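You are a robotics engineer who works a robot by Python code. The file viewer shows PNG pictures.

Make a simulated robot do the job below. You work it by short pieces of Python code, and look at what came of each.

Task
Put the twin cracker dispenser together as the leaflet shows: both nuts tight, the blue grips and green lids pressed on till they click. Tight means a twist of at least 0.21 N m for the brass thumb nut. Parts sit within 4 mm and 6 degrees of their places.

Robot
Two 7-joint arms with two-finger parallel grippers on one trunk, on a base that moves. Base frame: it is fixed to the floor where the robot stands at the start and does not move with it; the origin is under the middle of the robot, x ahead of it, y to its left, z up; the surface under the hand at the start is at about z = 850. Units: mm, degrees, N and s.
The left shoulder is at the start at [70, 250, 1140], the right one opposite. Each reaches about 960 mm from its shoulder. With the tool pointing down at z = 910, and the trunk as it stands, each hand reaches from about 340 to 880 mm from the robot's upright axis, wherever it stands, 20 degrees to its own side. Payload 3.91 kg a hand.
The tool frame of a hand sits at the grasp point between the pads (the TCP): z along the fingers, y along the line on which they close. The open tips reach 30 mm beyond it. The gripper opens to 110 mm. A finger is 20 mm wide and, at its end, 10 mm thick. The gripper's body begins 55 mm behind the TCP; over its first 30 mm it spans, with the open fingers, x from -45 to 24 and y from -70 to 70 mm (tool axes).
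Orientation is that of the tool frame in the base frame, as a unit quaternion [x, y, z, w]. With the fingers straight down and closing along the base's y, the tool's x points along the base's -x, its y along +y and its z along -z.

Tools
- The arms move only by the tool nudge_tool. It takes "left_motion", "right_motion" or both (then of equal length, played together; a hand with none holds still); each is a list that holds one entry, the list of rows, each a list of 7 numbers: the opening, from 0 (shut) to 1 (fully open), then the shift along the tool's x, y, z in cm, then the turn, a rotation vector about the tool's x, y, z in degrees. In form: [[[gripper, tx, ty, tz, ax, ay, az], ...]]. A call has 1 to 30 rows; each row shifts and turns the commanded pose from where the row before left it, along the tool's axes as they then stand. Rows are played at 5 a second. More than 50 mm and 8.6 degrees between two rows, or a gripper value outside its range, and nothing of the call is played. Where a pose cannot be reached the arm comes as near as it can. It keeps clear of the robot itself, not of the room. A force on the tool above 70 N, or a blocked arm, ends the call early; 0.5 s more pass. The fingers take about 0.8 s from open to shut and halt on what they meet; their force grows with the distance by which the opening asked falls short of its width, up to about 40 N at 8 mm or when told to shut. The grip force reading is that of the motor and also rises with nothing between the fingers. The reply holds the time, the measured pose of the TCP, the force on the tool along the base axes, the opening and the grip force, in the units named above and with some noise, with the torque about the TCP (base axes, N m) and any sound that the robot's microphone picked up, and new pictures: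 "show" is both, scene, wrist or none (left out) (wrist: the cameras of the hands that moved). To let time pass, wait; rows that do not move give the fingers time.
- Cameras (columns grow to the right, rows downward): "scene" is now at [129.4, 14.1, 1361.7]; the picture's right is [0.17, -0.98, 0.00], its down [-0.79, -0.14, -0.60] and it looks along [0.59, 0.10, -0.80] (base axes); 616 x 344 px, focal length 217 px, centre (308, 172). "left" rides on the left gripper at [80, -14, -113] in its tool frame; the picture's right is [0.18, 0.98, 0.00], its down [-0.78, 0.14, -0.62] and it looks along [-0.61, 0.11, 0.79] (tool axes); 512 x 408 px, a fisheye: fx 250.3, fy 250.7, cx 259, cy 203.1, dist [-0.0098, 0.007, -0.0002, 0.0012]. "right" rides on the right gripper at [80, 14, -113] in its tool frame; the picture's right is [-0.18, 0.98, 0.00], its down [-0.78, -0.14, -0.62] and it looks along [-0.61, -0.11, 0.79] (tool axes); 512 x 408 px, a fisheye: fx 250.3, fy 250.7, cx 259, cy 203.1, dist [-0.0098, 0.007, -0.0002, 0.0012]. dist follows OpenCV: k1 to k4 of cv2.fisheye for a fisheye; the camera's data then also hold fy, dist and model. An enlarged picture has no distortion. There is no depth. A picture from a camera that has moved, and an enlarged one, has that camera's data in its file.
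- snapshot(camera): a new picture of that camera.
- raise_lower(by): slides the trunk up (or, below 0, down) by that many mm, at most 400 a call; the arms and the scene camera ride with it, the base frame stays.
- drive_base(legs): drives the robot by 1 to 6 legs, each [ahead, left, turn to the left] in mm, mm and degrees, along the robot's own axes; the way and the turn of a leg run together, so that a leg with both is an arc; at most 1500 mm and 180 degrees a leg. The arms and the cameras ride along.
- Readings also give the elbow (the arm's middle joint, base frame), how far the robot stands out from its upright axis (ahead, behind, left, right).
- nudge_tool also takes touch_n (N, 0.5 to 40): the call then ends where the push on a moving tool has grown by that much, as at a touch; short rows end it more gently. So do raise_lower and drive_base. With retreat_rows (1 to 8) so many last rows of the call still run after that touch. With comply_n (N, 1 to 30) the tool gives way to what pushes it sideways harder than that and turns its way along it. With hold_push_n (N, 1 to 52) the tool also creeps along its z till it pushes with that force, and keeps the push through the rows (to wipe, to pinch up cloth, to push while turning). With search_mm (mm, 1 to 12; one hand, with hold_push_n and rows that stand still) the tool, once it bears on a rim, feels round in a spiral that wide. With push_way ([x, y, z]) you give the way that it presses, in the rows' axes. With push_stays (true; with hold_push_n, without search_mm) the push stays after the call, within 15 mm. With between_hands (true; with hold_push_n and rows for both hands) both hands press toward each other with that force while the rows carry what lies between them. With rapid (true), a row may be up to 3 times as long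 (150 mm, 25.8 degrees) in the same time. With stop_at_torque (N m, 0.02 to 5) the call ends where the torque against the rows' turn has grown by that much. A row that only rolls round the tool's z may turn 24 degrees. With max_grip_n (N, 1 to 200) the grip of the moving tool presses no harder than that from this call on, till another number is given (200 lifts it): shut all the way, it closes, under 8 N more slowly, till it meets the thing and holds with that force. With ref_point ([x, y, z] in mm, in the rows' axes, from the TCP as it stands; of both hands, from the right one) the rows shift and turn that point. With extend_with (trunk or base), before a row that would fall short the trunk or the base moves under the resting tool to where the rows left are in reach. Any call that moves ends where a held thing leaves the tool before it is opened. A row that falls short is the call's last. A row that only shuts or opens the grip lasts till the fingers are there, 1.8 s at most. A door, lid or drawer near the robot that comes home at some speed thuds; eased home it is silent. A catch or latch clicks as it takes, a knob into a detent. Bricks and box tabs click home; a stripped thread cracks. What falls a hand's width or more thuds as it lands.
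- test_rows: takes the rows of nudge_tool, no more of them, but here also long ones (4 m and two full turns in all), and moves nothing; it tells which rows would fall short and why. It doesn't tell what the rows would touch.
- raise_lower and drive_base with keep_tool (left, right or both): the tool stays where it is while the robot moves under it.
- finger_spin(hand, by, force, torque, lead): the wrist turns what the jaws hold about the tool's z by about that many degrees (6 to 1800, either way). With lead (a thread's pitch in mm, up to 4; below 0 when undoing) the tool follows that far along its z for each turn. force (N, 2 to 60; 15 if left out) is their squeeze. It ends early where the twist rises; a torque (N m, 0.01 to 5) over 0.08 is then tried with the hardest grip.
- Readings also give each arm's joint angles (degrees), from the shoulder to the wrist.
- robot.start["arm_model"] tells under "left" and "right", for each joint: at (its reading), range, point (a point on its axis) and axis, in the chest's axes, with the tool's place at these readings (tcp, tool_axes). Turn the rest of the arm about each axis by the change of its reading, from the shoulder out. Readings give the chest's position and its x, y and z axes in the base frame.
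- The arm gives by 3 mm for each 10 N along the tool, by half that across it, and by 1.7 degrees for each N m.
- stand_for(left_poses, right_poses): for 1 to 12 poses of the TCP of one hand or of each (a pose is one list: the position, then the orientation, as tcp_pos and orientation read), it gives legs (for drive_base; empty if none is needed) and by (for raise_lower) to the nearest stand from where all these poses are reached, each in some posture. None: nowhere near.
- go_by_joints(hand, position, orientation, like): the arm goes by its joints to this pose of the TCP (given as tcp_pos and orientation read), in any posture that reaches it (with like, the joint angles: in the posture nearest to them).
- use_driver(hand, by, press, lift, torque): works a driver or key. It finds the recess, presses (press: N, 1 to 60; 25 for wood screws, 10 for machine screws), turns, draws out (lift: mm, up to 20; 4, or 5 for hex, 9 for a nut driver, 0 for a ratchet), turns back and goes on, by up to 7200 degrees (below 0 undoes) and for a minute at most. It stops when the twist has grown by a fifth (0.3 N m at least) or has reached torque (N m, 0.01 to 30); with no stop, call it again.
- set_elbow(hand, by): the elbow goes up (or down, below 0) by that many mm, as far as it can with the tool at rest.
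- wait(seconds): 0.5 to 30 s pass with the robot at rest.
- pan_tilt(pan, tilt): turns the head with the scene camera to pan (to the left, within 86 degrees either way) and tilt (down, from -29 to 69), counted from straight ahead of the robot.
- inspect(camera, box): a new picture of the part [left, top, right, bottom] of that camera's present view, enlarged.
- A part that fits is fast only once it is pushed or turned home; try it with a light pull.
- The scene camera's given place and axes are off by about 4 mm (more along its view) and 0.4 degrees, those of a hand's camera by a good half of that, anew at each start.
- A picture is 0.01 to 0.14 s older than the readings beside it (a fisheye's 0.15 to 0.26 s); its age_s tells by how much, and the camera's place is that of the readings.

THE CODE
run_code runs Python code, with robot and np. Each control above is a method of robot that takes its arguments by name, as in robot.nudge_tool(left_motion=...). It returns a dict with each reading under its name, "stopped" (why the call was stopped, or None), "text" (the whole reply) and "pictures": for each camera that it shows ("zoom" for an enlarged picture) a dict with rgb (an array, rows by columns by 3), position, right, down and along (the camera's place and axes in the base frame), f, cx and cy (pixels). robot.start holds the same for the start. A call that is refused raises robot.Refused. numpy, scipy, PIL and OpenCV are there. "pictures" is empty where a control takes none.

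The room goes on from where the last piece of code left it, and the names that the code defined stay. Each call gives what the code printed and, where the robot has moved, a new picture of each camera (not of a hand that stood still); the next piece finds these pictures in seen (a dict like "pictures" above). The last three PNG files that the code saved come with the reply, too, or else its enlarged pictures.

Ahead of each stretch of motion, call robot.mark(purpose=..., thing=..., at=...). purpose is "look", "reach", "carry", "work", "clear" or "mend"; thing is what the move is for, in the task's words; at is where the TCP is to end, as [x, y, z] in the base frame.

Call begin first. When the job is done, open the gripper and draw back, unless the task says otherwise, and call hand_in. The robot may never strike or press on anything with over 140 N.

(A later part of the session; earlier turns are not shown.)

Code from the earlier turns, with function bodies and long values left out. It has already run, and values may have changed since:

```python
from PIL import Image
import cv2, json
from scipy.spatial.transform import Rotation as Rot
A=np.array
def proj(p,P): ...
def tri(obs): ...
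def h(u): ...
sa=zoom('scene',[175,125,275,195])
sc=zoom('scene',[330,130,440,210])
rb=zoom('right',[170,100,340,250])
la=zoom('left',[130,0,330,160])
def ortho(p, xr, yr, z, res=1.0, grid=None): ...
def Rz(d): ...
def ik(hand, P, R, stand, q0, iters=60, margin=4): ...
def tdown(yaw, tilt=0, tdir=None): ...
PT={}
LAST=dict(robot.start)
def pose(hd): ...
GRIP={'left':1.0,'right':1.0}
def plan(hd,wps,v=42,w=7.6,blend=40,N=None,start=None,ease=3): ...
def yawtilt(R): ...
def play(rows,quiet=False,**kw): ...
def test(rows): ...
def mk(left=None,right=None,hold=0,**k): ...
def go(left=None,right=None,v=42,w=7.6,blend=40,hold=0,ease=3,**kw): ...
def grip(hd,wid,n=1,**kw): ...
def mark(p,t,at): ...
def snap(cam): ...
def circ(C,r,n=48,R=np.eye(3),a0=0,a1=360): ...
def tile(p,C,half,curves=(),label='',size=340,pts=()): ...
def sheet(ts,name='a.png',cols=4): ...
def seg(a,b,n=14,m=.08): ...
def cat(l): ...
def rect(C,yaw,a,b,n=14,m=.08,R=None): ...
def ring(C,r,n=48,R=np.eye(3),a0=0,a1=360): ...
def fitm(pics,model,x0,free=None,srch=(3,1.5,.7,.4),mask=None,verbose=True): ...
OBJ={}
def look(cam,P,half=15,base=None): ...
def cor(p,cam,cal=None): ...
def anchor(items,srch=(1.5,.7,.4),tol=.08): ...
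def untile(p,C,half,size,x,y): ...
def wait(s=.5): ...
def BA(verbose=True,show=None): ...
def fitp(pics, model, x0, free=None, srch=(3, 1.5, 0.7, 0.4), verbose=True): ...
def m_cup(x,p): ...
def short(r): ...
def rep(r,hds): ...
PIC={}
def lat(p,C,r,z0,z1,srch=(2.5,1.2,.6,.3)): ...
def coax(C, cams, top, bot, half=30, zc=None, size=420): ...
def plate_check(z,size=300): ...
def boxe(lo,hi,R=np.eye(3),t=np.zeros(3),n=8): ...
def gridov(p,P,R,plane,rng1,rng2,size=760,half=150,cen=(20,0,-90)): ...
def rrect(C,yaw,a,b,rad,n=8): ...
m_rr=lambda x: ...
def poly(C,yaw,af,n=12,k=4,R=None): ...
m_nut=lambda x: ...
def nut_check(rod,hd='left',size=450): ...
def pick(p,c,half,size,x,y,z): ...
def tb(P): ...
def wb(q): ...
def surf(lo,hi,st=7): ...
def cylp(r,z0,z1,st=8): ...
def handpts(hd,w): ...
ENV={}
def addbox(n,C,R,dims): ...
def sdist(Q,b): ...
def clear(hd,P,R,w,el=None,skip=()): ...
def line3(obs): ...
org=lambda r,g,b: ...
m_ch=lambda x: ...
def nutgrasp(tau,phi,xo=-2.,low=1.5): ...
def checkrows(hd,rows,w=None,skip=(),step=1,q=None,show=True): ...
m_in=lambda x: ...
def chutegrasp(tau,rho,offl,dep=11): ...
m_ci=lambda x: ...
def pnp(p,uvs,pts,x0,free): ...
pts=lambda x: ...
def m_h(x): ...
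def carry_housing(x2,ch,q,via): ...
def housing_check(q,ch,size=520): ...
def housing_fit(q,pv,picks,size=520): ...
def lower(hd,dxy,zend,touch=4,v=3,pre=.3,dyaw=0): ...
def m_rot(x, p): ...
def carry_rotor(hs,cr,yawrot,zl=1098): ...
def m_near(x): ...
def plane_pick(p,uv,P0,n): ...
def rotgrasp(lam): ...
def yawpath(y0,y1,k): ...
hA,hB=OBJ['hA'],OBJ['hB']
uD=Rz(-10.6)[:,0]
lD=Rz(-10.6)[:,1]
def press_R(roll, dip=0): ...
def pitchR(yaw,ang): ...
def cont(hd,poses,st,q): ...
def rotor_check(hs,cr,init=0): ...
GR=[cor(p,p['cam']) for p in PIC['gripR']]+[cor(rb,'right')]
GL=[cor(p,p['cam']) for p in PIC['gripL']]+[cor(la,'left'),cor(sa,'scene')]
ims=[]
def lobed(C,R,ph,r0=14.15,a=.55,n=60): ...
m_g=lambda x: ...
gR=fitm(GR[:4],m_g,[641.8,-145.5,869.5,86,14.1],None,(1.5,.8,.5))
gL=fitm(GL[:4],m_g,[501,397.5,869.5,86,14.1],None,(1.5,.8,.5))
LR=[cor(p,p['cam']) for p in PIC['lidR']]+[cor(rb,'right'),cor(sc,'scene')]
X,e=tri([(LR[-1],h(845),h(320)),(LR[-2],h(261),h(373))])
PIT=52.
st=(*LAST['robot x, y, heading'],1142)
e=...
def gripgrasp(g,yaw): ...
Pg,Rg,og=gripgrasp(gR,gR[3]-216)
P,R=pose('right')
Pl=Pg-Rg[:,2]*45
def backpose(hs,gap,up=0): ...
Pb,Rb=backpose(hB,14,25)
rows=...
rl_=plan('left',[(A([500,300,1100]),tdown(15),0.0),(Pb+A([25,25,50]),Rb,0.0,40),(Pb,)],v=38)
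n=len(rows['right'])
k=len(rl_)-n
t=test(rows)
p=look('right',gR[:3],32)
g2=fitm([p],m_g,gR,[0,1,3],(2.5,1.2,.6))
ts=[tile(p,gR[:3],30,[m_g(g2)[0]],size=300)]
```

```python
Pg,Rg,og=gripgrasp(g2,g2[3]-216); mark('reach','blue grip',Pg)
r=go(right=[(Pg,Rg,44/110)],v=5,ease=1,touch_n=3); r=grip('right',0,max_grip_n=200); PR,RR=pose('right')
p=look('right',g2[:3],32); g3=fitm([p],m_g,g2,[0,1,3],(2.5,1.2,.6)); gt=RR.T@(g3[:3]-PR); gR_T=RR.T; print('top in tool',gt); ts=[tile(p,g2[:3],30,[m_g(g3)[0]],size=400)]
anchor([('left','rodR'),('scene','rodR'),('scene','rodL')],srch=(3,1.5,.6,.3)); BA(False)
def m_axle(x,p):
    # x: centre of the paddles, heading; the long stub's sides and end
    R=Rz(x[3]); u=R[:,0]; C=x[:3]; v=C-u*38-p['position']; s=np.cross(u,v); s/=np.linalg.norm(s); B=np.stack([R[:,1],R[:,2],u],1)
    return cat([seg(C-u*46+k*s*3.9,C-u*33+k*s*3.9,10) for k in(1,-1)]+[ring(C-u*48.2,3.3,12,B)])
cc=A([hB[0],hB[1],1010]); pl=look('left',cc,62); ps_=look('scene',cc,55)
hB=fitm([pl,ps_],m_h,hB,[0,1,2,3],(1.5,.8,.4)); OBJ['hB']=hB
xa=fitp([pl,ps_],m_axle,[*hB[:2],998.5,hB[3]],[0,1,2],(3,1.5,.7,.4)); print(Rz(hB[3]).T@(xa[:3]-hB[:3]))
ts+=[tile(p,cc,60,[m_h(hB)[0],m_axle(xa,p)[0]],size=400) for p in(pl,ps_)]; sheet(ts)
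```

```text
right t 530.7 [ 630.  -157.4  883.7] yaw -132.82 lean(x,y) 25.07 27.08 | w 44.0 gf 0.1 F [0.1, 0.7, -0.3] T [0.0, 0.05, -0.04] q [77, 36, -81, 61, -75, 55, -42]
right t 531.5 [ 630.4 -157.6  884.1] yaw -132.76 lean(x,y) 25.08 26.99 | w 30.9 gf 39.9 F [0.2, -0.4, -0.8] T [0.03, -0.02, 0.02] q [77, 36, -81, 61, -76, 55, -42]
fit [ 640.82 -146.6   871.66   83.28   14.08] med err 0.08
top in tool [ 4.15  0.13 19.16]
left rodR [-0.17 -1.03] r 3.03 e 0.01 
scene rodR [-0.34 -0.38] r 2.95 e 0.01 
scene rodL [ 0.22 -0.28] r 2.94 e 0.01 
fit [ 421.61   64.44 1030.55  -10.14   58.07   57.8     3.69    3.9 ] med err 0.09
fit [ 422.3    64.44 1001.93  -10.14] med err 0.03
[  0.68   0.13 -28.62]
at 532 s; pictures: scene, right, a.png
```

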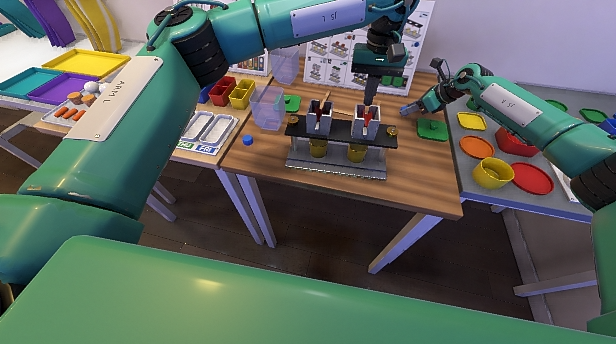

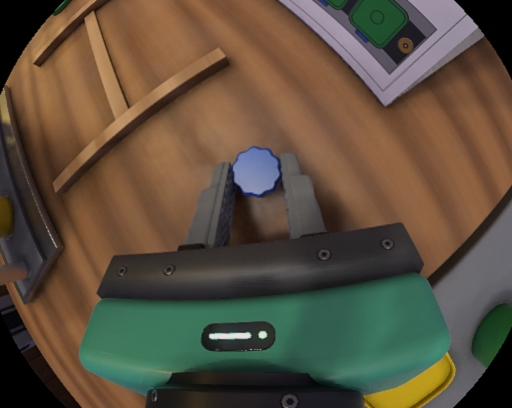

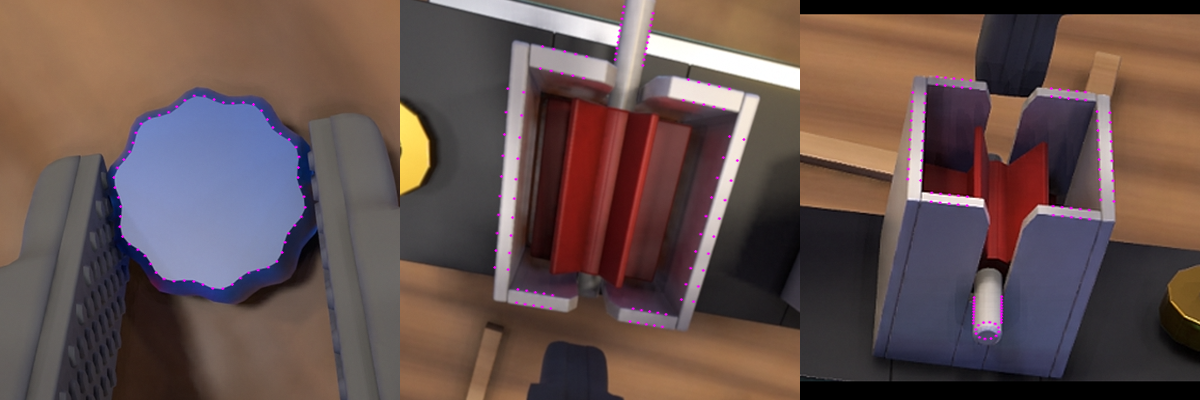

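```python
hB=A([421.9,63.0,1029.6,-10.6,*hB[4:]]); OBJ['hB']=hB
hole_t=gR_T@A([0,0,-1.]); print(hole_t)
def knobpose(hs,gt,hole_t,gap,ax=None):
    u=Rz(hs[3])[:,0]; R=pitchR(hs[3],PIT); a=R@hole_t; v=np.cross(a,u); R=Rot.from_rotvec(v).as_matrix()@R
    E=(A([hs[0],hs[1],999.])-u*48.2) if ax is None else ax
    return E-u*(gap+19.3)-R@gt,R
Pk,Rk=knobpose(hB,gt,hole_t,8); print(Pk,yawtilt(Rk))
PR,RR=pose('right')
rows=mk(right=[(PR+A([-15,-15,90]),None,None,45),(A([450,-150,1040]),tdown(-65,25,10),None,80),(A([320,-20,1025]),pitchR(-20,46),None,50),(Pk-uD*18,Rk,None,12),(Pk,)],v=36,w=7.5)
checkrows('right',rows['right'],w=33); t=test(rows); print(t); assert 'every row' in t
mark('carry','blue grip',Pk); r=play(rows); wait()
E=A([hB[0],hB[1],999.])-uD*48.2
def knob_views(E,cams,half=48,size=470):
    pv={}; ts=[]; cc=E-uD*5
    for cam in cams:
        p=look(cam,cc,half*1.1); pv[cam]=p; B=np.stack([lD,A([0,0,1.]),uD],1); ts.append(tile(p,cc,half,[circ(E,3.3,12,B)],cam,size))
    sheet(ts); return pv,cc
pv,cc=knob_views(E,['right','left','scene'])
```

```text
[-0.62 -0.    0.78]
[ 335.42   79.   1014.15] yaw -10.37 lean(x,y) 50.44 -8.11
min clearance [(13.5, 0, ('finger', 'table'), 0.2), (19.7, 20, ('finger', 'disp'), 0.0), (21.1, 19, ('finger', 'disp'), 0.0), (23.8, 25, ('finger', 'disp'), 0.2)] ik 0.3
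every row is in reach
right t 537.1 [ 336.    78.6 1015.2] yaw -10.31 lean(x,y) 50.14 -8.04 | w 30.8 gf 37.6 F [-0.7, 0.5, -0.7] T [0.0, 0.0, -0.04] q [101, 26, -100, 137, -135, 98, -69]
at 538 s; pictures: scene, right, a.png
```

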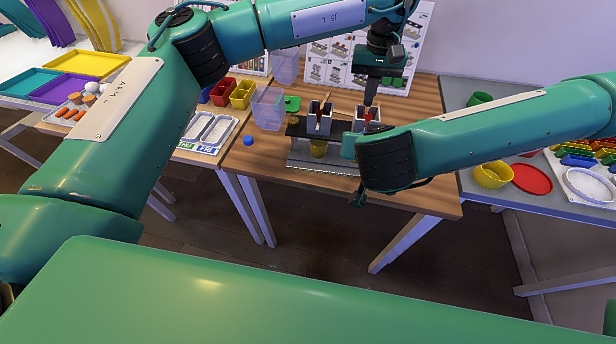

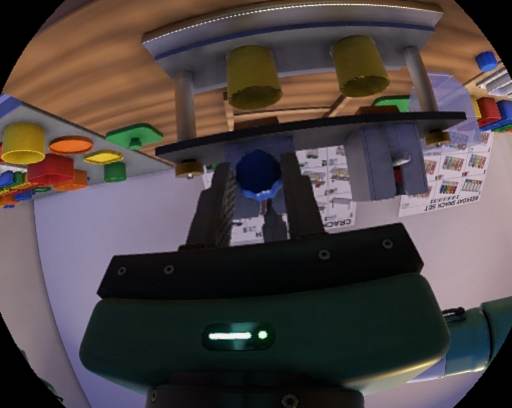

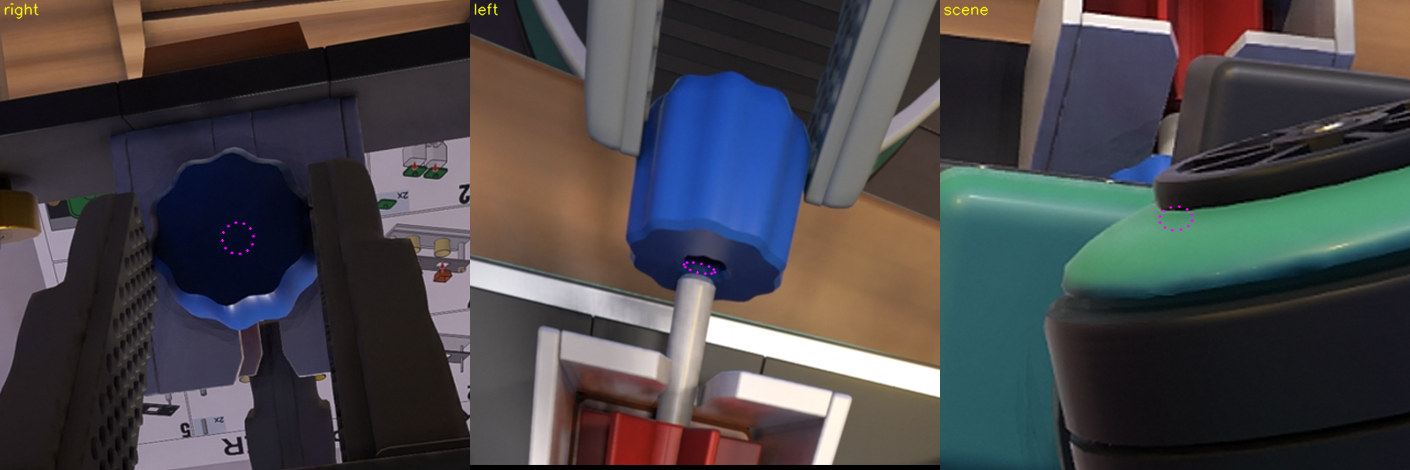

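```python
HB=Rz(hB[3]); o0=A([hB[0],hB[1],0]); loc=lambda X:HB.T@(A(X)-o0)
p=pv['left']; pk=lambda x,y,z:loc(pick(p,cc,48,470,x-470,y,z))
print('left: axle end',pk(697.5,279,999),'axle mid',pk(683,370,999),'hole',pk(704.5,265,999),'housing top corners',pk(539,326,1029.6),pk(852,395,1029.6))
print('hole face extremes',pk(627,243,999),pk(785,270,999))
p=pv['right']; PR,RR=pose('right'); top=PR+RR@gt; print('top by readings',loc(top))
pp=lambda x,y,al:loc(plane_pick(p,untile(p,cc,48,470,x,y),o0+uD*al,uD))
print('right: housing bottom',pp(112,133,-29),pp(357,96,-29),'top',pp(157,393,-29),pp(236,383,-29),pp(283,376,-29),'seams',pp(213,120,-29),pp(253,113,-29))
B=np.stack([lD,A([0,0,1.]),uD],1)
xk=fitm([p],lambda x:lobed(top+lD*x[0]+A([0,0,x[1]]),B,x[2],x[3]),[0,0,18,14.08],None,(1.5,.8,.5)); print('face',loc(top)+A([0,xk[0],xk[1]]))
EA=A([hA[0],hA[1],999.])-uD*48.2; p2=look('right',EA+uD*12,42)
sheet([tile(p,cc,30,[lobed(top+lD*xk[0]+A([0,0,xk[1]]),B,xk[2],xk[3])[0]],size=420),tile(p2,EA+uD*12,42,[circ(EA,3.3,12,B),rect(A([hA[0],hA[1],999.1])-uD*29,0,58,61,R=B)[0]],size=560)[:420]])
```

```text
left: axle end [-46.46   0.13 999.  ] axle mid [-31.18   0.65 999.  ] hole [-48.82   1.03 999.  ] housing top corners [ -29.2  -28.2 1029.6] [ -29.93   30.23 1029.6 ]
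hole face extremes [-49.13 -15.45 999.  ] [-51.16  17.84 999.  ]
top by readings [ -75.18   -0.12 1000.18]
right: housing bottom [-29.   -27.76 967.64] [-29.    29.95 968.27] top [ -29.    -25.22 1029.8 ] [ -29.     -6.44 1029.86] [ -29.      4.59 1029.65] seams [-29.    -3.62 968.43] [-29.     5.83 968.3 ]
fit [ 0.91  0.33 26.56 13.33] med err 0.07
face [ -75.18    0.79 1000.51]
at 538 s; pictures: a.png
```

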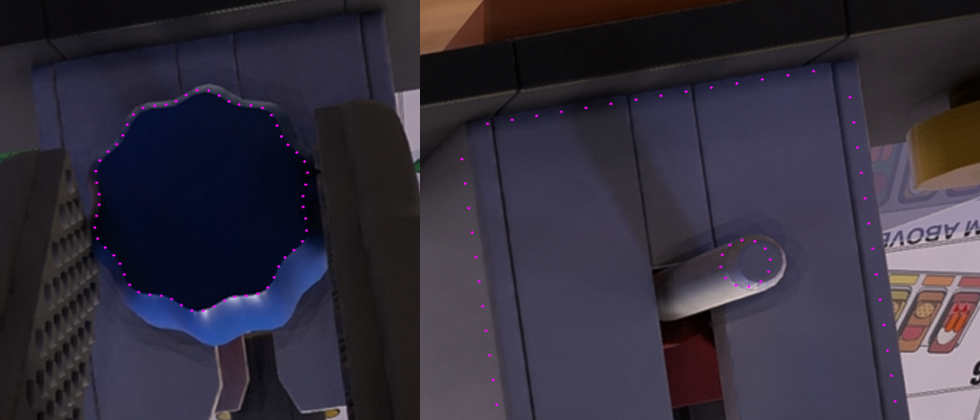

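```python
pl=pv['left']; pr_=pv['right']
def kR(x): return Rot.from_rotvec(lD*np.radians(x[3])+A([0,0,np.radians(x[4])])).as_matrix()@B   # pitch (+ = hole end down), yaw
def m_k(x,p):
    R=kR(x); M=o0+HB@x[:3]
    return lobed(M+R[:,2]*(-9.65 if p['cam']=='right' else 9.65),R,x[5],14.08)
res=[]
for pit0 in(0,-10,-20):
    x=fitp([pr_,pl],m_k,[-58.5,1,1000.5+ (0 if pit0==0 else 1.5),pit0,0,26.5],None,(2,1.2,.7,.4)); res.append(x)
sheet([tile(p,o0+HB@x[:3],27,[m_k(x,p)[0],circ(o0+HB@x[:3]+kR(x)[:,2]*9.65,4.2,12,kR(x))],size=330) for p in(pr_,pl) for x in res],cols=3)
```

```text
fit [ -58.32    0.39 1000.31   -4.81    1.     26.93] med err 0.04
fit [ -57.42   -0.11 1001.27  -10.93   -1.32   27.27] med err 0.09
fit [ -57.46   -0.19 1001.2   -11.12   -1.61   28.61] med err 0.10
at 538 s; pictures: a.png
```

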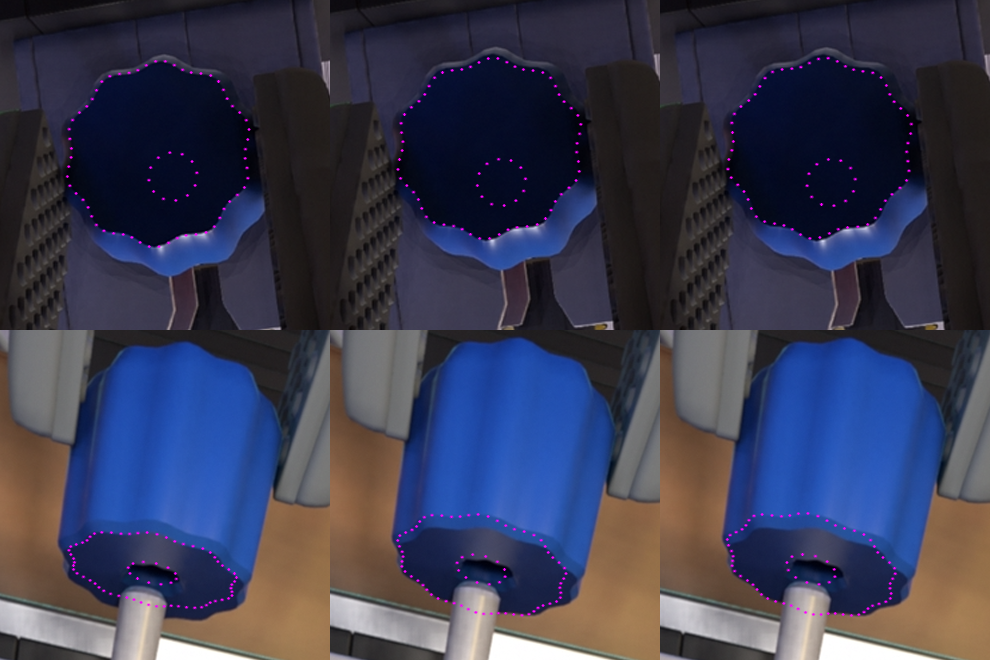

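```python
def m_k2(x,p):
    R=kR(x); M=o0+HB@x[:3]; a=m_k(x,p)
    far=lobed(M+R[:,2]*(7.9 if p['cam']=='right' else -7.9),R,x[5],15.6,.6); v=M-p['position']; v-=R[:,2]*(v@R[:,2]); v/=np.linalg.norm(v)
    d=far[0]-far[0].mean(0); m=(d@v)/15.6*(1 if p['cam']=='right' else -1)
    # far ring shows on the side to which the axis runs off in the picture
    ax=proj(p,M+R[:,2]*(8 if p['cam']=='right' else -8))-proj(p,M); ax/=np.linalg.norm(ax); q=proj(p,far[0]); q=(q-q.mean(0))@ax; k=np.argsort(-q)[:16]; k.sort()
    if '_k' not in p: p['_k']=k
    return cat([a,(far[0][p['_k']],far[1][p['_k']])])
for p in(pl,pr_): p.pop('_k',None)
xk=fitp([pr_,pl],m_k2,[-58.3,.4,1000.5,-6.5,1,26.9],None,(1.5,1,.6,.4))
sheet([tile(p,o0+HB@xk[:3],27,[m_k2(xk,p)[0],circ(o0+HB@xk[:3]+kR(xk)[:,2]*9.65,4.2,12,kR(xk))],size=400) for p in(pr_,pl)])
print('hole',loc(o0+HB@xk[:3]+kR(xk)[:,2]*9.65))
```

```text
fit [ -57.1     0.42 1000.96   -8.84    0.95   26.76] med err 0.07
hole [ -47.56    0.58 1002.44]
at 538 s; pictures: a.png
```

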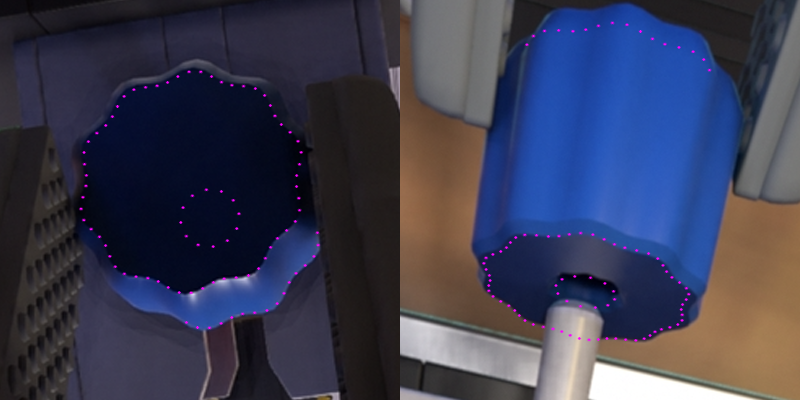

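```python
def m_k3(x,p):
    R=kR(x); M=o0+HB@x[:3]; s=(1 if p['cam']=='right' else -1); a=lobed(M-s*R[:,2]*x[6]/2,R,x[5],14.08); far=lobed(M+s*R[:,2]*(x[6]/2-1.75),R,x[5],15.6,.6)
    return cat([a,(far[0][p['_k']],far[1][p['_k']])])
xk=fitp([pr_,pl],m_k3,[-58.7,.5,1000.8,-7,1,26.8,21.5],None,(1.2,.8,.5,.3)); KL=xk[6]
hole=o0+HB@xk[:3]+kR(xk)[:,2]*KL/2; print('hole',loc(hole))
sheet([tile(p,o0+HB@xk[:3],27,[m_k3(xk,p)[0],circ(hole,4.2,12,kR(xk))],size=330) for p in(pr_,pl)],'b.png')
PR,RR=pose('right'); dR=Rot.from_rotvec(np.cross(kR(xk)[:,2],uD)).as_matrix(); goal=o0+HB@A([-49.3,.2,999.2])
Pn_=goal+dR@(PR-hole); Rn_=dR@RR; print(Pn_-PR)
Pb,Rb=backpose(hB,3.5); Pb=Pb+lD*.3
rows=mk(right=[(Pn_,Rn_)],left=[(Pb+uD*3+A([0,0,4]),),(Pb,Rb)],v=8,w=2,ease=2,blend=3); mark('work','blue grip',Pn_+uD*14); r=play(rows); wait()
pv,cc=knob_views(E,['right','left'],half=36,size=430); im=np.array(Image.open('a.png'))
c=o0+HB@A([30,0,1005]); p=look('left',c,30); Image.fromarray(np.hstack([im,tile(p,c,28,size=430)])).save('a.png')
```

```text
fit [ -57.88    0.43 1001.05   -8.52    0.52   26.62   21.  ] med err 0.03
hole [ -47.5     0.53 1002.61]
[ 0.52 -0.07  2.36]
left t 539.9 [ 465.7   53.4 1017.2] yaw -10.55 lean(x,y) -5.11 0.70 | w 0.0 gf 14.8 F [-0.7, -0.7, 0.6] T [-0.03, -0.04, 0.02] q [95, 7, -87, 75, -81, 96, -111]
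right t 539.9 [ 335.3   79.5 1018. ] yaw -10.62 lean(x,y) 41.76 -7.21 | w 30.8 gf 37.9 F [-0.5, 0.7, -0.6] T [-0.03, 0.01, 0.03] q [101, 27, -96, 134, -124, 95, -72]
at 540 s; pictures: scene, right, left, b.png, a.png
```

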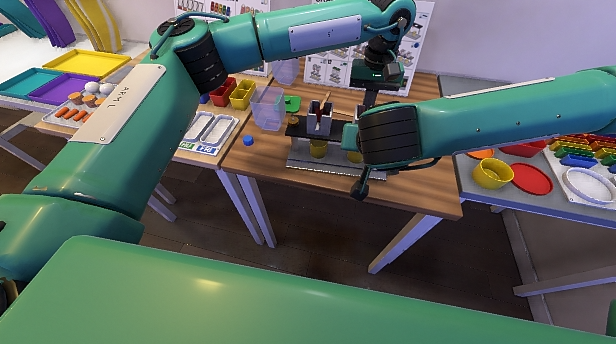

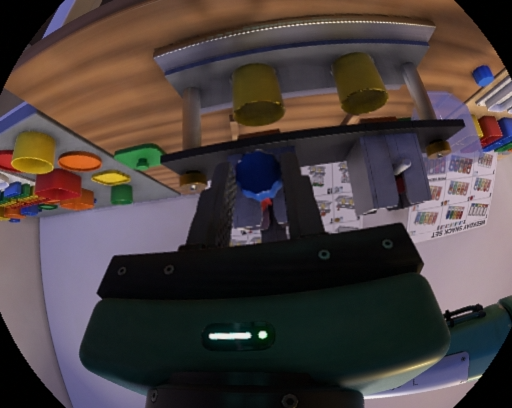

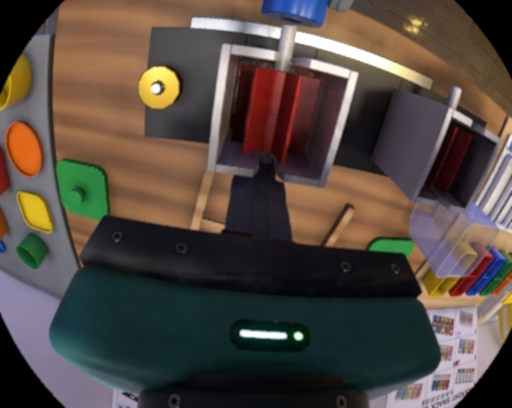

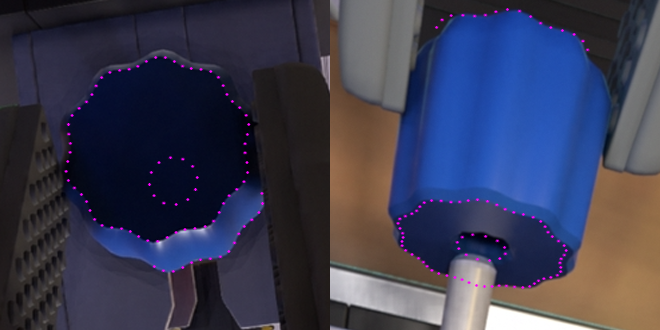

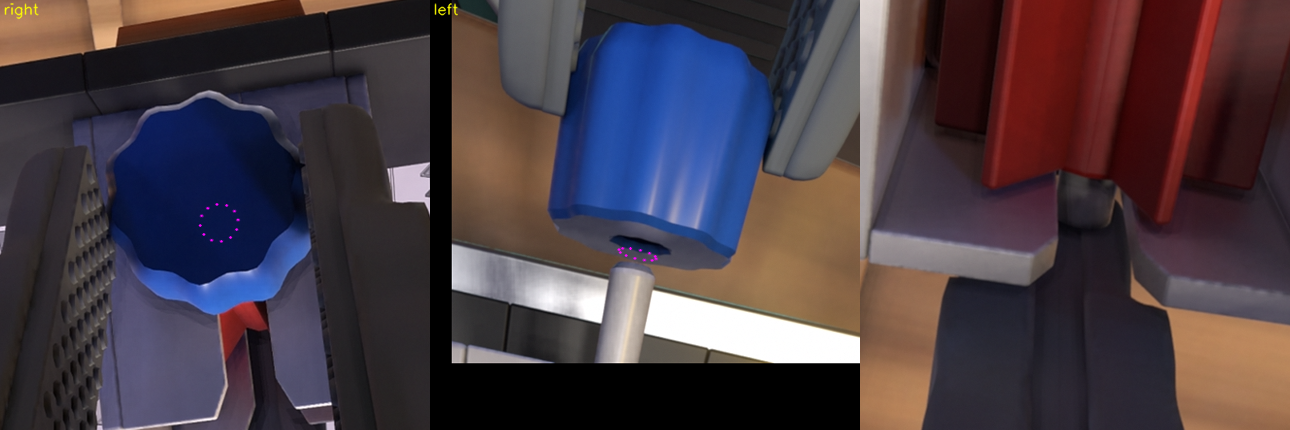

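```python
k1,k2=pr_['_k'],pl['_k']; pr_,pl=pv['right'],pv['left']; pr_['_k'],pl['_k']=k1,k2
xk=fitp([pr_,pl],m_k3,[-60,.5,999.3,0,0,26.8,21.0],[0,1,2,3,4,5],(1.5,.8,.5,.3)); hole=o0+HB@xk[:3]+kR(xk)[:,2]*KL/2; print('hole',loc(hole))
pk=lambda x,y,z:loc(pick(pl,cc,36,430,x-430,y,z)); print('left: axle end',pk(633,270,999),'axle',pk(620,350,999),'hole',pk(641,246,loc(hole)[2]))
pp=lambda x,y,al:loc(plane_pick(pr_,untile(pr_,cc,36,430,x,y),o0+uD*al,uD)); print('right: housing bottom',pp(73,119,-29),pp(364,74,-29),'top',pp(210,420,-29),pp(130,430,-29))
sheet([tile(p,o0+HB@xk[:3],27,[m_k3(xk,p)[0],circ(hole,4.2,12,kR(xk))],size=330) for p in(pr_,pl)])
```

```text
fit [-59.81   0.2  999.26   0.9    0.07  26.82  21.  ] med err 0.05
hole [-49.31   0.21 999.1 ]
left: axle end [-46.01  -0.14 999.  ] axle [-34.68   0.43 999.  ] hole [-49.28   0.38 999.1 ]
right: housing bottom [-29.   -28.   968.85] [-29.    29.36 969.14] top [ -29.     -7.78 1031.09] [ -29.    -22.98 1031.09]
at 540 s; pictures: a.png
```

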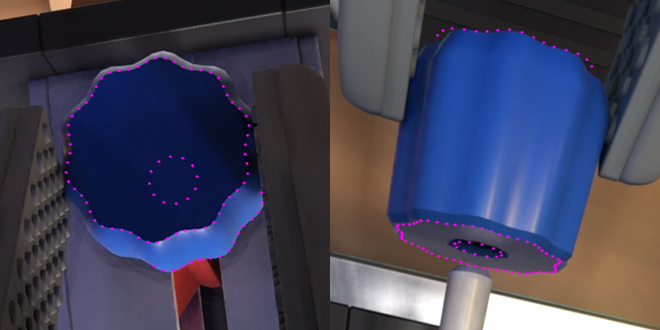

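```python
PR,RR=pose('right'); PL,RL=pose('left'); P1=PR+A([0,0,.7])-lD*.4
r=go(right=[(P1,)],left=[(PL-uD*2.5,)],v=3,ease=1,quiet=True)
r=go(right=[(P1+uD*17,)],v=1.6,ease=1,touch_n=5); rep(r,['left']); print('advanced',(pose('right')[0]-P1)@uD)
wait(); pv,cc=knob_views(E+uD*8,['right','left'],half=36,size=430); im=np.array(Image.open('a.png'))
c=o0+HB@A([30,0,1005]); p=look('left',c,30); Image.fromarray(np.hstack([im,tile(p,c,28,size=430)])).save('a.png')
```

```text
right t 544.1 [ 349.4   78.7 1019.6] yaw -10.61 lean(x,y) 41.87 -7.21 | w 30.8 gf 37.4 F [-0.7, -0.2, -0.2] T [0.07, -0.06, 0.0] q [101, 27, -96, 132, -125, 94, -74]
  >> stopped in row 11 (right hand): the force on the tool changed by as much as was asked; the commanded pose now lies on the row's line, as far along as the tool got ['heard: snap', "stopped in row 11 (right hand): the force on the tool changed by as much as was asked; the commanded pose now lies on the row's line, as far along as the tool got"]
left t 544.1 [ 464.7   54.2 1017.8] yaw -10.55 lean(x,y) -5.00 0.69 | w 0.0 gf 14.8 F [-1.5, -1.2, -0.7] T [-0.01, -0.01, -0.01] q [95, 7, -87, 75, -81, 96, -111]
  >> stopped in row 11 (right hand): the force on the tool changed by as much as was asked; the commanded pose now lies on the row's line, as far along as the tool got ['heard: snap', "stopped in row 11 (right hand): the force on the tool changed by as much as was asked; the commanded pose now lies on the row's line, as far along as the tool got"]
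advanced 14.024944638560116
at 545 s; pictures: scene, right, a.png
```

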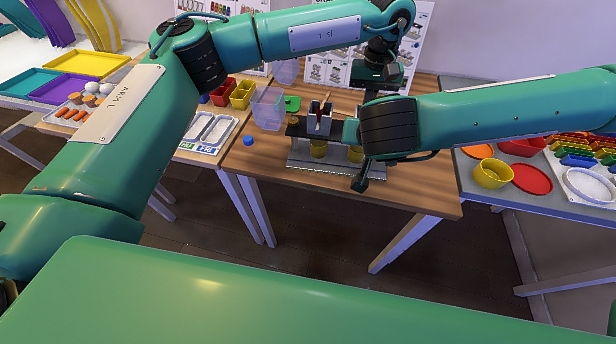

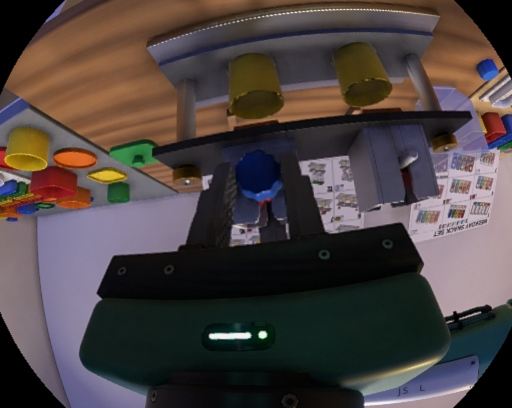

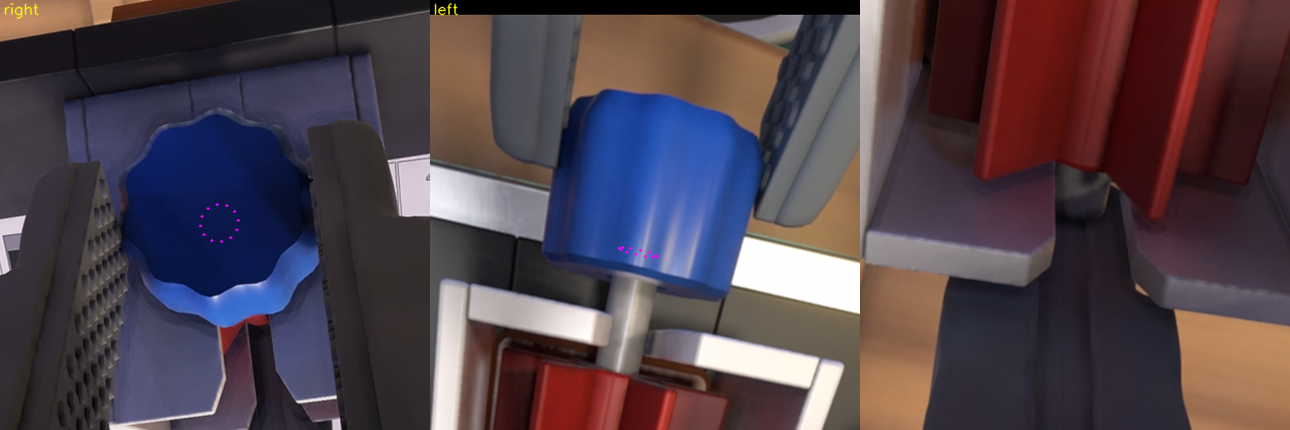

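```python
import inspect as _insp
for c in ['scene','left','right']:
    p=snap(c); Image.fromarray(cv2.resize(p['rgb'],None,fx=2,fy=2,interpolation=cv2.INTER_CUBIC)).save(c+'_n.png')
print({k:LAST[k] for k in LAST if 'force' in k or 'width' in k})
print(uD,lD,hA,hB,gL,PIT,gt if 'gt' in globals() else None,o0,HB,B)
```

```text
{'left_wrist_force': [0.4, -0.1, -0.3], 'left_gripper_width': 0.0, 'left_grasp_force': 15.1, 'right_wrist_force': [-0.1, -0.1, 0.1], 'right_gripper_width': 30.8, 'right_grasp_force': 37.5, 'left_mean force': [0.4, -0.03, -0.27], 'right_mean force': [0.49, -0.25, 0.66]}
[ 0.98 -0.18 -0.  ] [0.18 0.98 0.  ] [ 441.65  175.43 1029.3   -10.66   58.07   57.8     3.69    3.9 ] [ 421.9    63.   1029.6   -10.6    58.07   57.8     3.69    3.9 ] [500.65 397.47 871.64  85.46  14.08] 52.0 [ 4.15  0.13 19.16] [421.9  63.    0. ] [[ 0.98  0.18  0.  ]
 [-0.18  0.98 -0.  ]
 [-0.    0.    1.  ]] [[ 0.18  0.    0.98]
 [ 0.98  0.   -0.18]
 [ 0.    1.   -0.  ]]
at 545 s; pictures: scene_n.png, left_n.png, right_n.png
```

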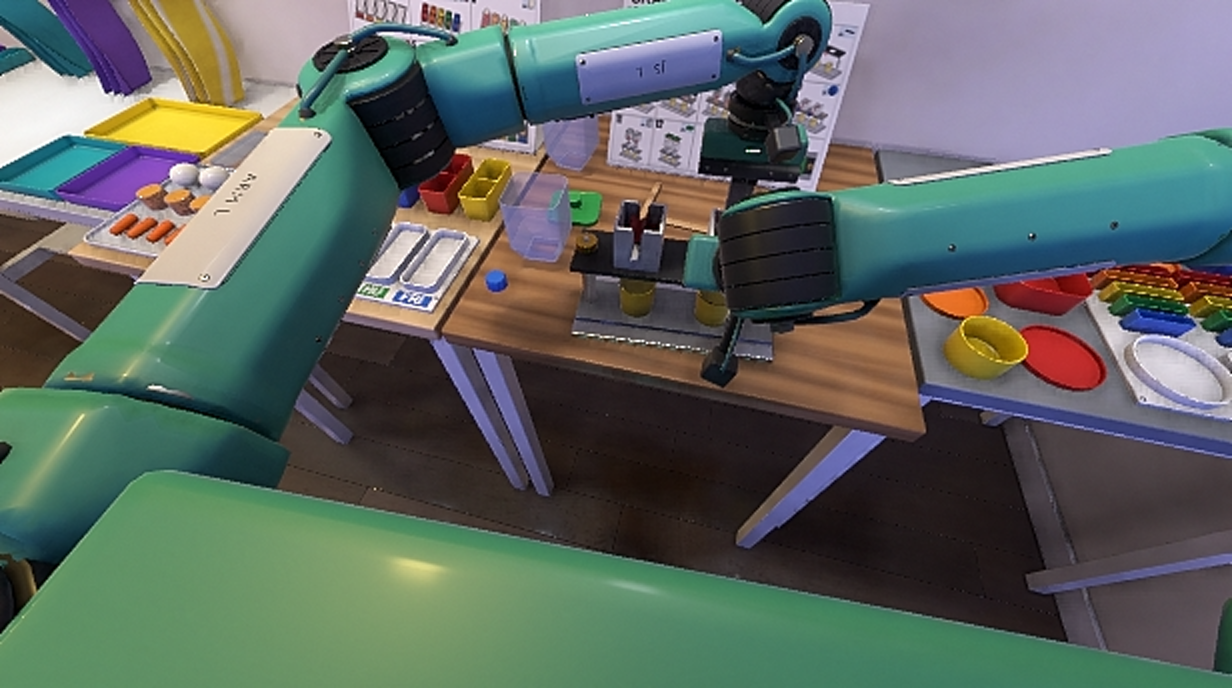

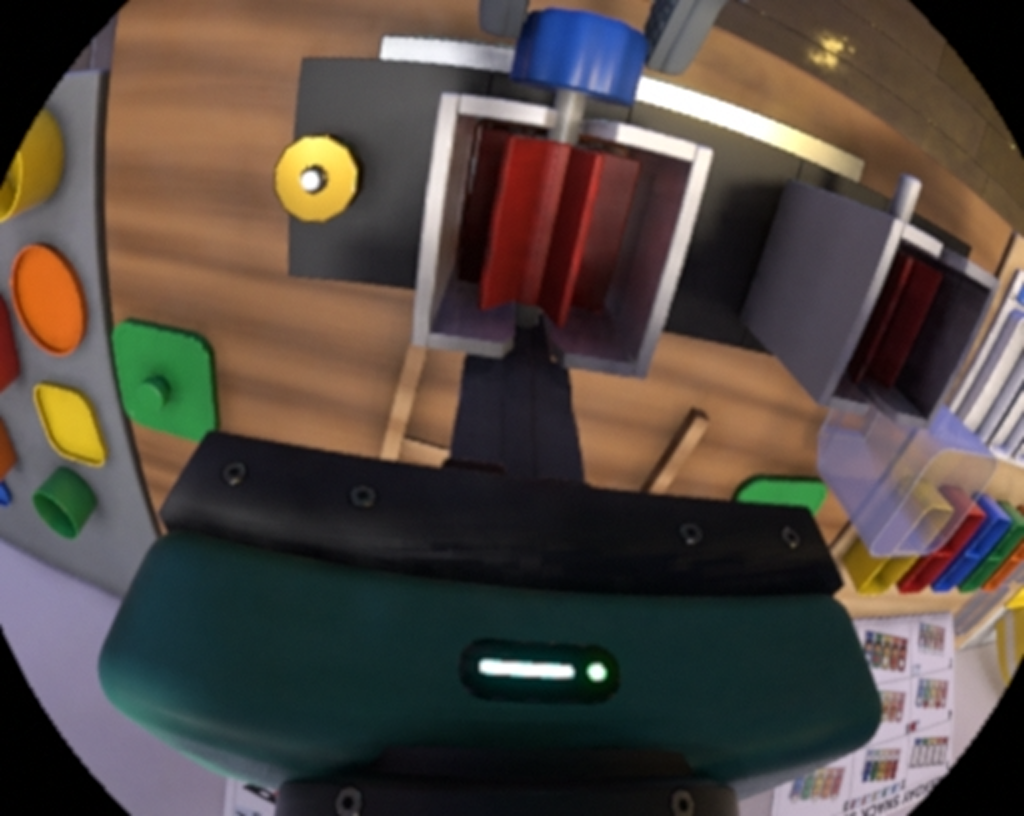

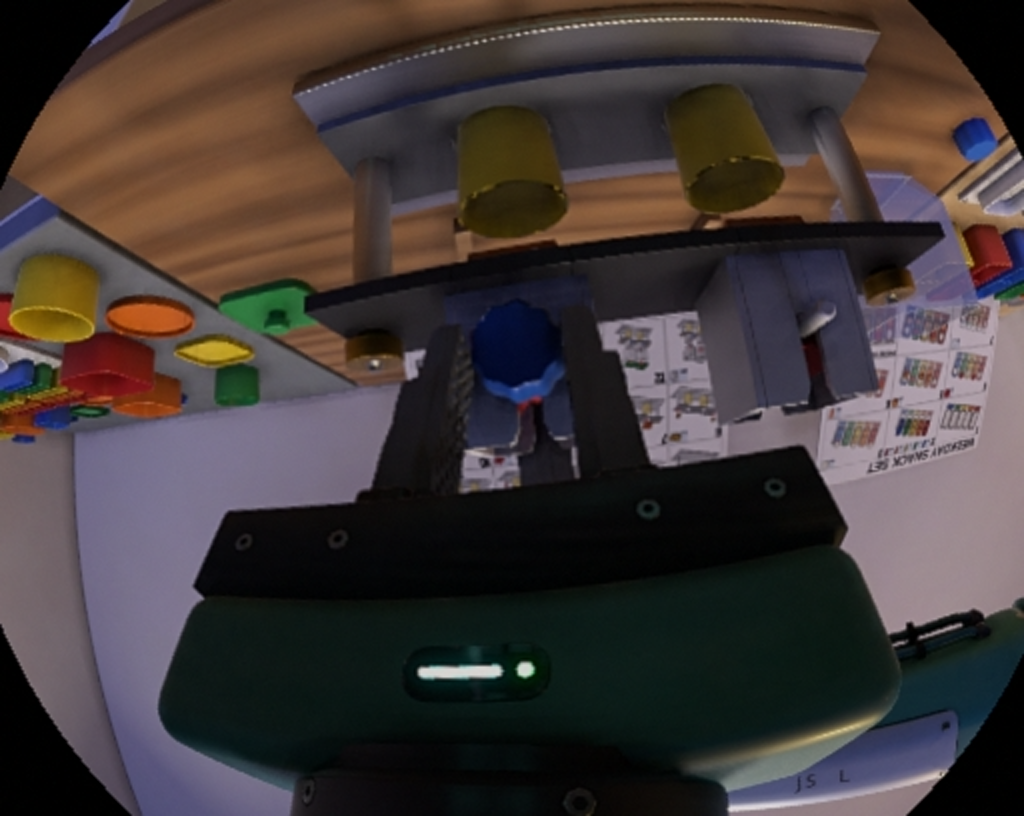

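```python
C=A([hB[0],hB[1],1000.])
def axpts(hs,ts,z=999.5):
    u=Rz(hs[3])[:,0]; return [A([hs[0],hs[1],z])+u*t for t in ts]
p=look('left',C-uD*10,60)
t1=tile(p,C-uD*10,55,[],'left',900,pts=axpts(hB,[-56,-35,-29,-25,0,25,29]))
sheet([t1]); PIC['gB0']=p
```

```text
at 545 s; pictures: a.png
```

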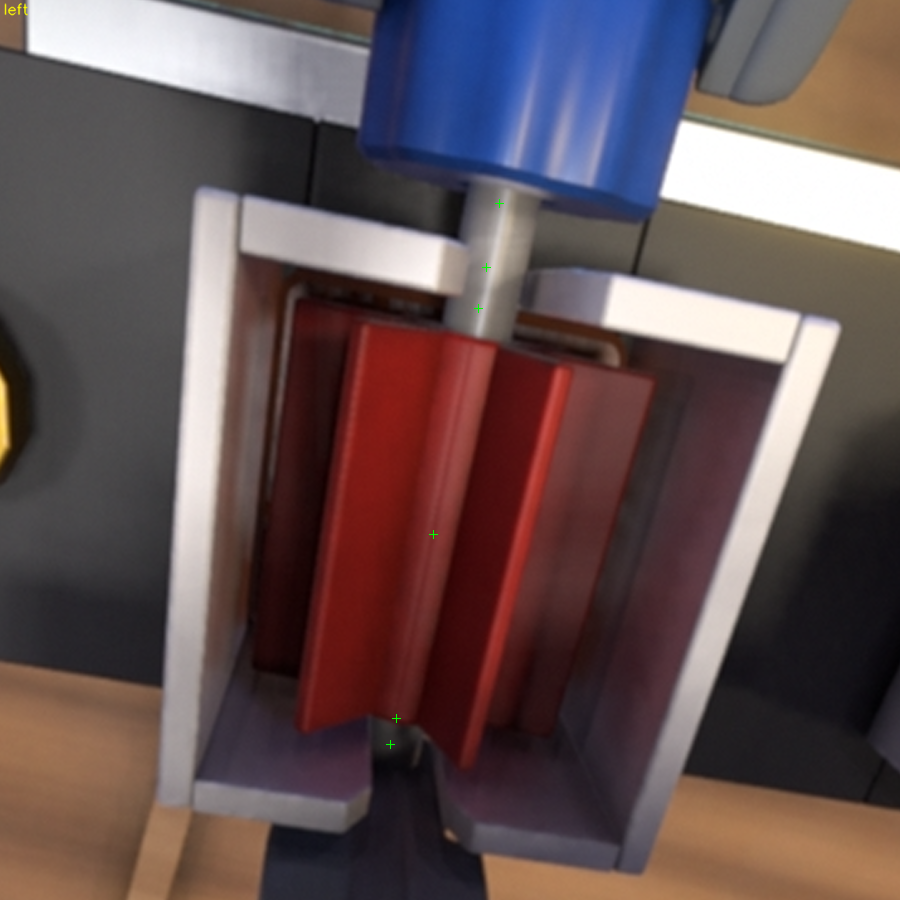

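```python
P,R=pose('right'); 
mark('work','blue grip',P+uD*2)
r=go(right=[(P+uD*4,R)],v=1.0,ease=1,touch_n=9)
r=wait(); rep(r,['left','right']); P1=pose('right')[0]; print((P1-P)@uD)
p=look('left',C-uD*10,60); t2=tile(p,C-uD*10,55,[],'pressed',700,pts=axpts(hB,[-56,-35,-29,-25,0,25,29])); PIC['gB1']=p
sheet([tile(PIC['gB0'],C-uD*10,55,[],'before',700,pts=axpts(hB,[-56,-35,-29,-25,0,25,29])),t2])
```

```text
right t 545.8 [ 352.3   76.4 1019.4] yaw -10.35 lean(x,y) 41.77 -7.01 | w 30.8 gf 37.9 F [-5.9, 1.8, 0.9] T [-0.01, -0.01, 0.07] q [101, 28, -96, 132, -125, 94, -75]
left t 546.3 [ 465.1   53.4 1016.6] yaw -10.32 lean(x,y) -4.78 0.55 | w 0.0 gf 14.5 F [4.8, -2.0, -0.4] T [-0.04, -0.11, 0.01] q [95, 7, -87, 75, -82, 96, -111]
right t 546.3 [ 352.4   76.4 1019.4] yaw -10.35 lean(x,y) 41.77 -7.01 | w 30.8 gf 37.7 F [-5.0, 1.5, 1.4] T [0.02, -0.04, 0.04] q [101, 28, -96, 132, -125, 94, -75]
3.371894153857919
at 546 s; pictures: scene, a.png
```

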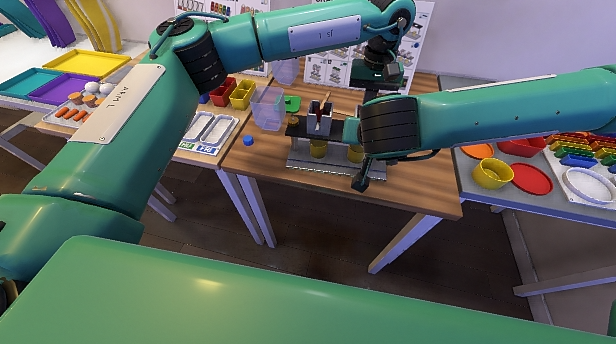

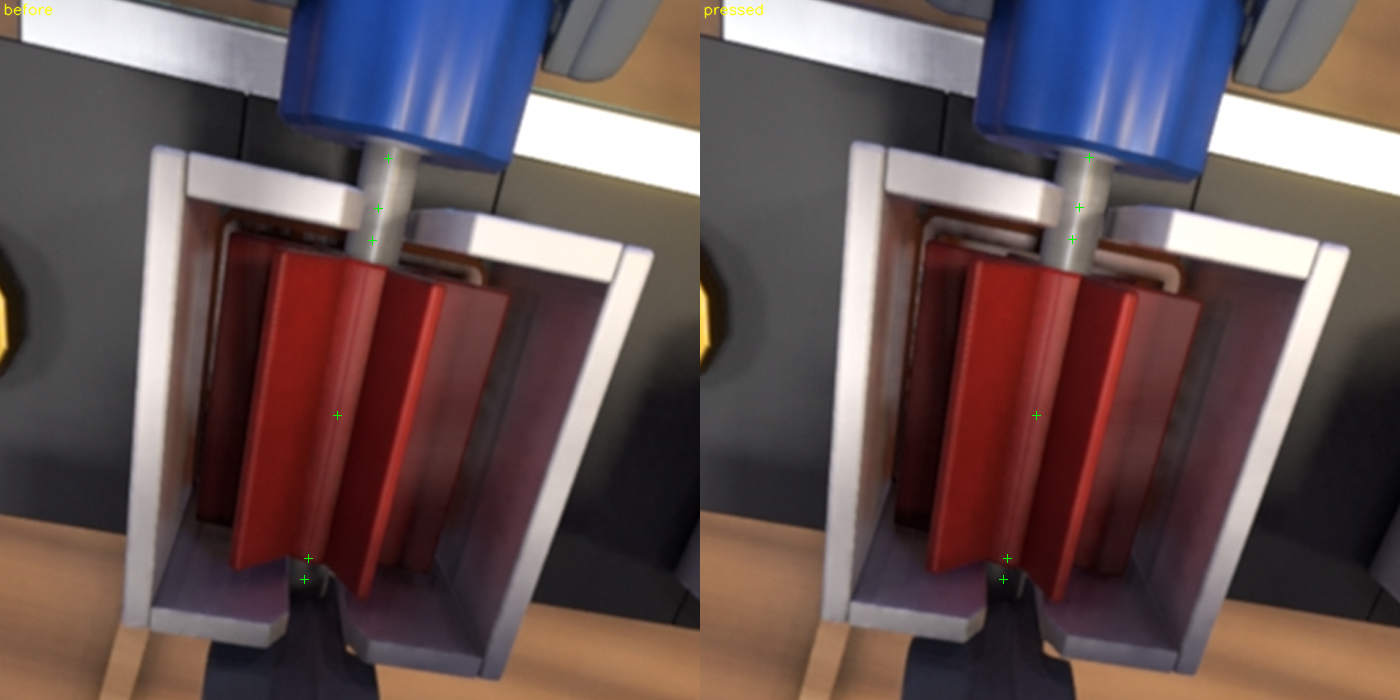

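```python
P1,R=pose('right'); T=P1-uD*4.6+lD*0.8
mark('work','blue grip',T)
r=go(right=[(T,R)],v=1.5,ease=1,touch_n=6)
r=wait(); rep(r,['left','right']); P2=pose('right')[0]; print((P2-P1)@uD,(P2-P1)@lD)
p=look('left',C-uD*10,60); t3=tile(p,C-uD*10,55,[],'pulled',700,pts=axpts(hB,[-56,-35,-29,-25,0,25,29])); PIC['gB2']=p
sheet([t2,t3])
```

```text
right t 547.5 [ 348.7   76.9 1020.2] yaw -10.61 lean(x,y) 41.87 -7.21 | w 30.8 gf 37.6 F [0.1, -0.2, 0.1] T [-0.06, -0.04, 0.03] q [101, 27, -96, 133, -125, 94, -74]
left t 548.0 [ 464.1   54.5 1016.7] yaw -10.44 lean(x,y) -5.13 0.58 | w 0.0 gf 14.8 F [-0.5, 0.0, 0.2] T [-0.02, -0.02, 0.0] q [95, 7, -87, 75, -81, 96, -111]
right t 548.0 [ 348.7   76.9 1020.3] yaw -10.61 lean(x,y) 41.87 -7.21 | w 30.8 gf 37.9 F [-0.2, -1.0, 0.1] T [0.02, -0.02, -0.01] q [101, 27, -96, 133, -125, 94, -74]
-3.7288364671596996 -0.18915232269228544
at 548 s; pictures: scene, a.png
```

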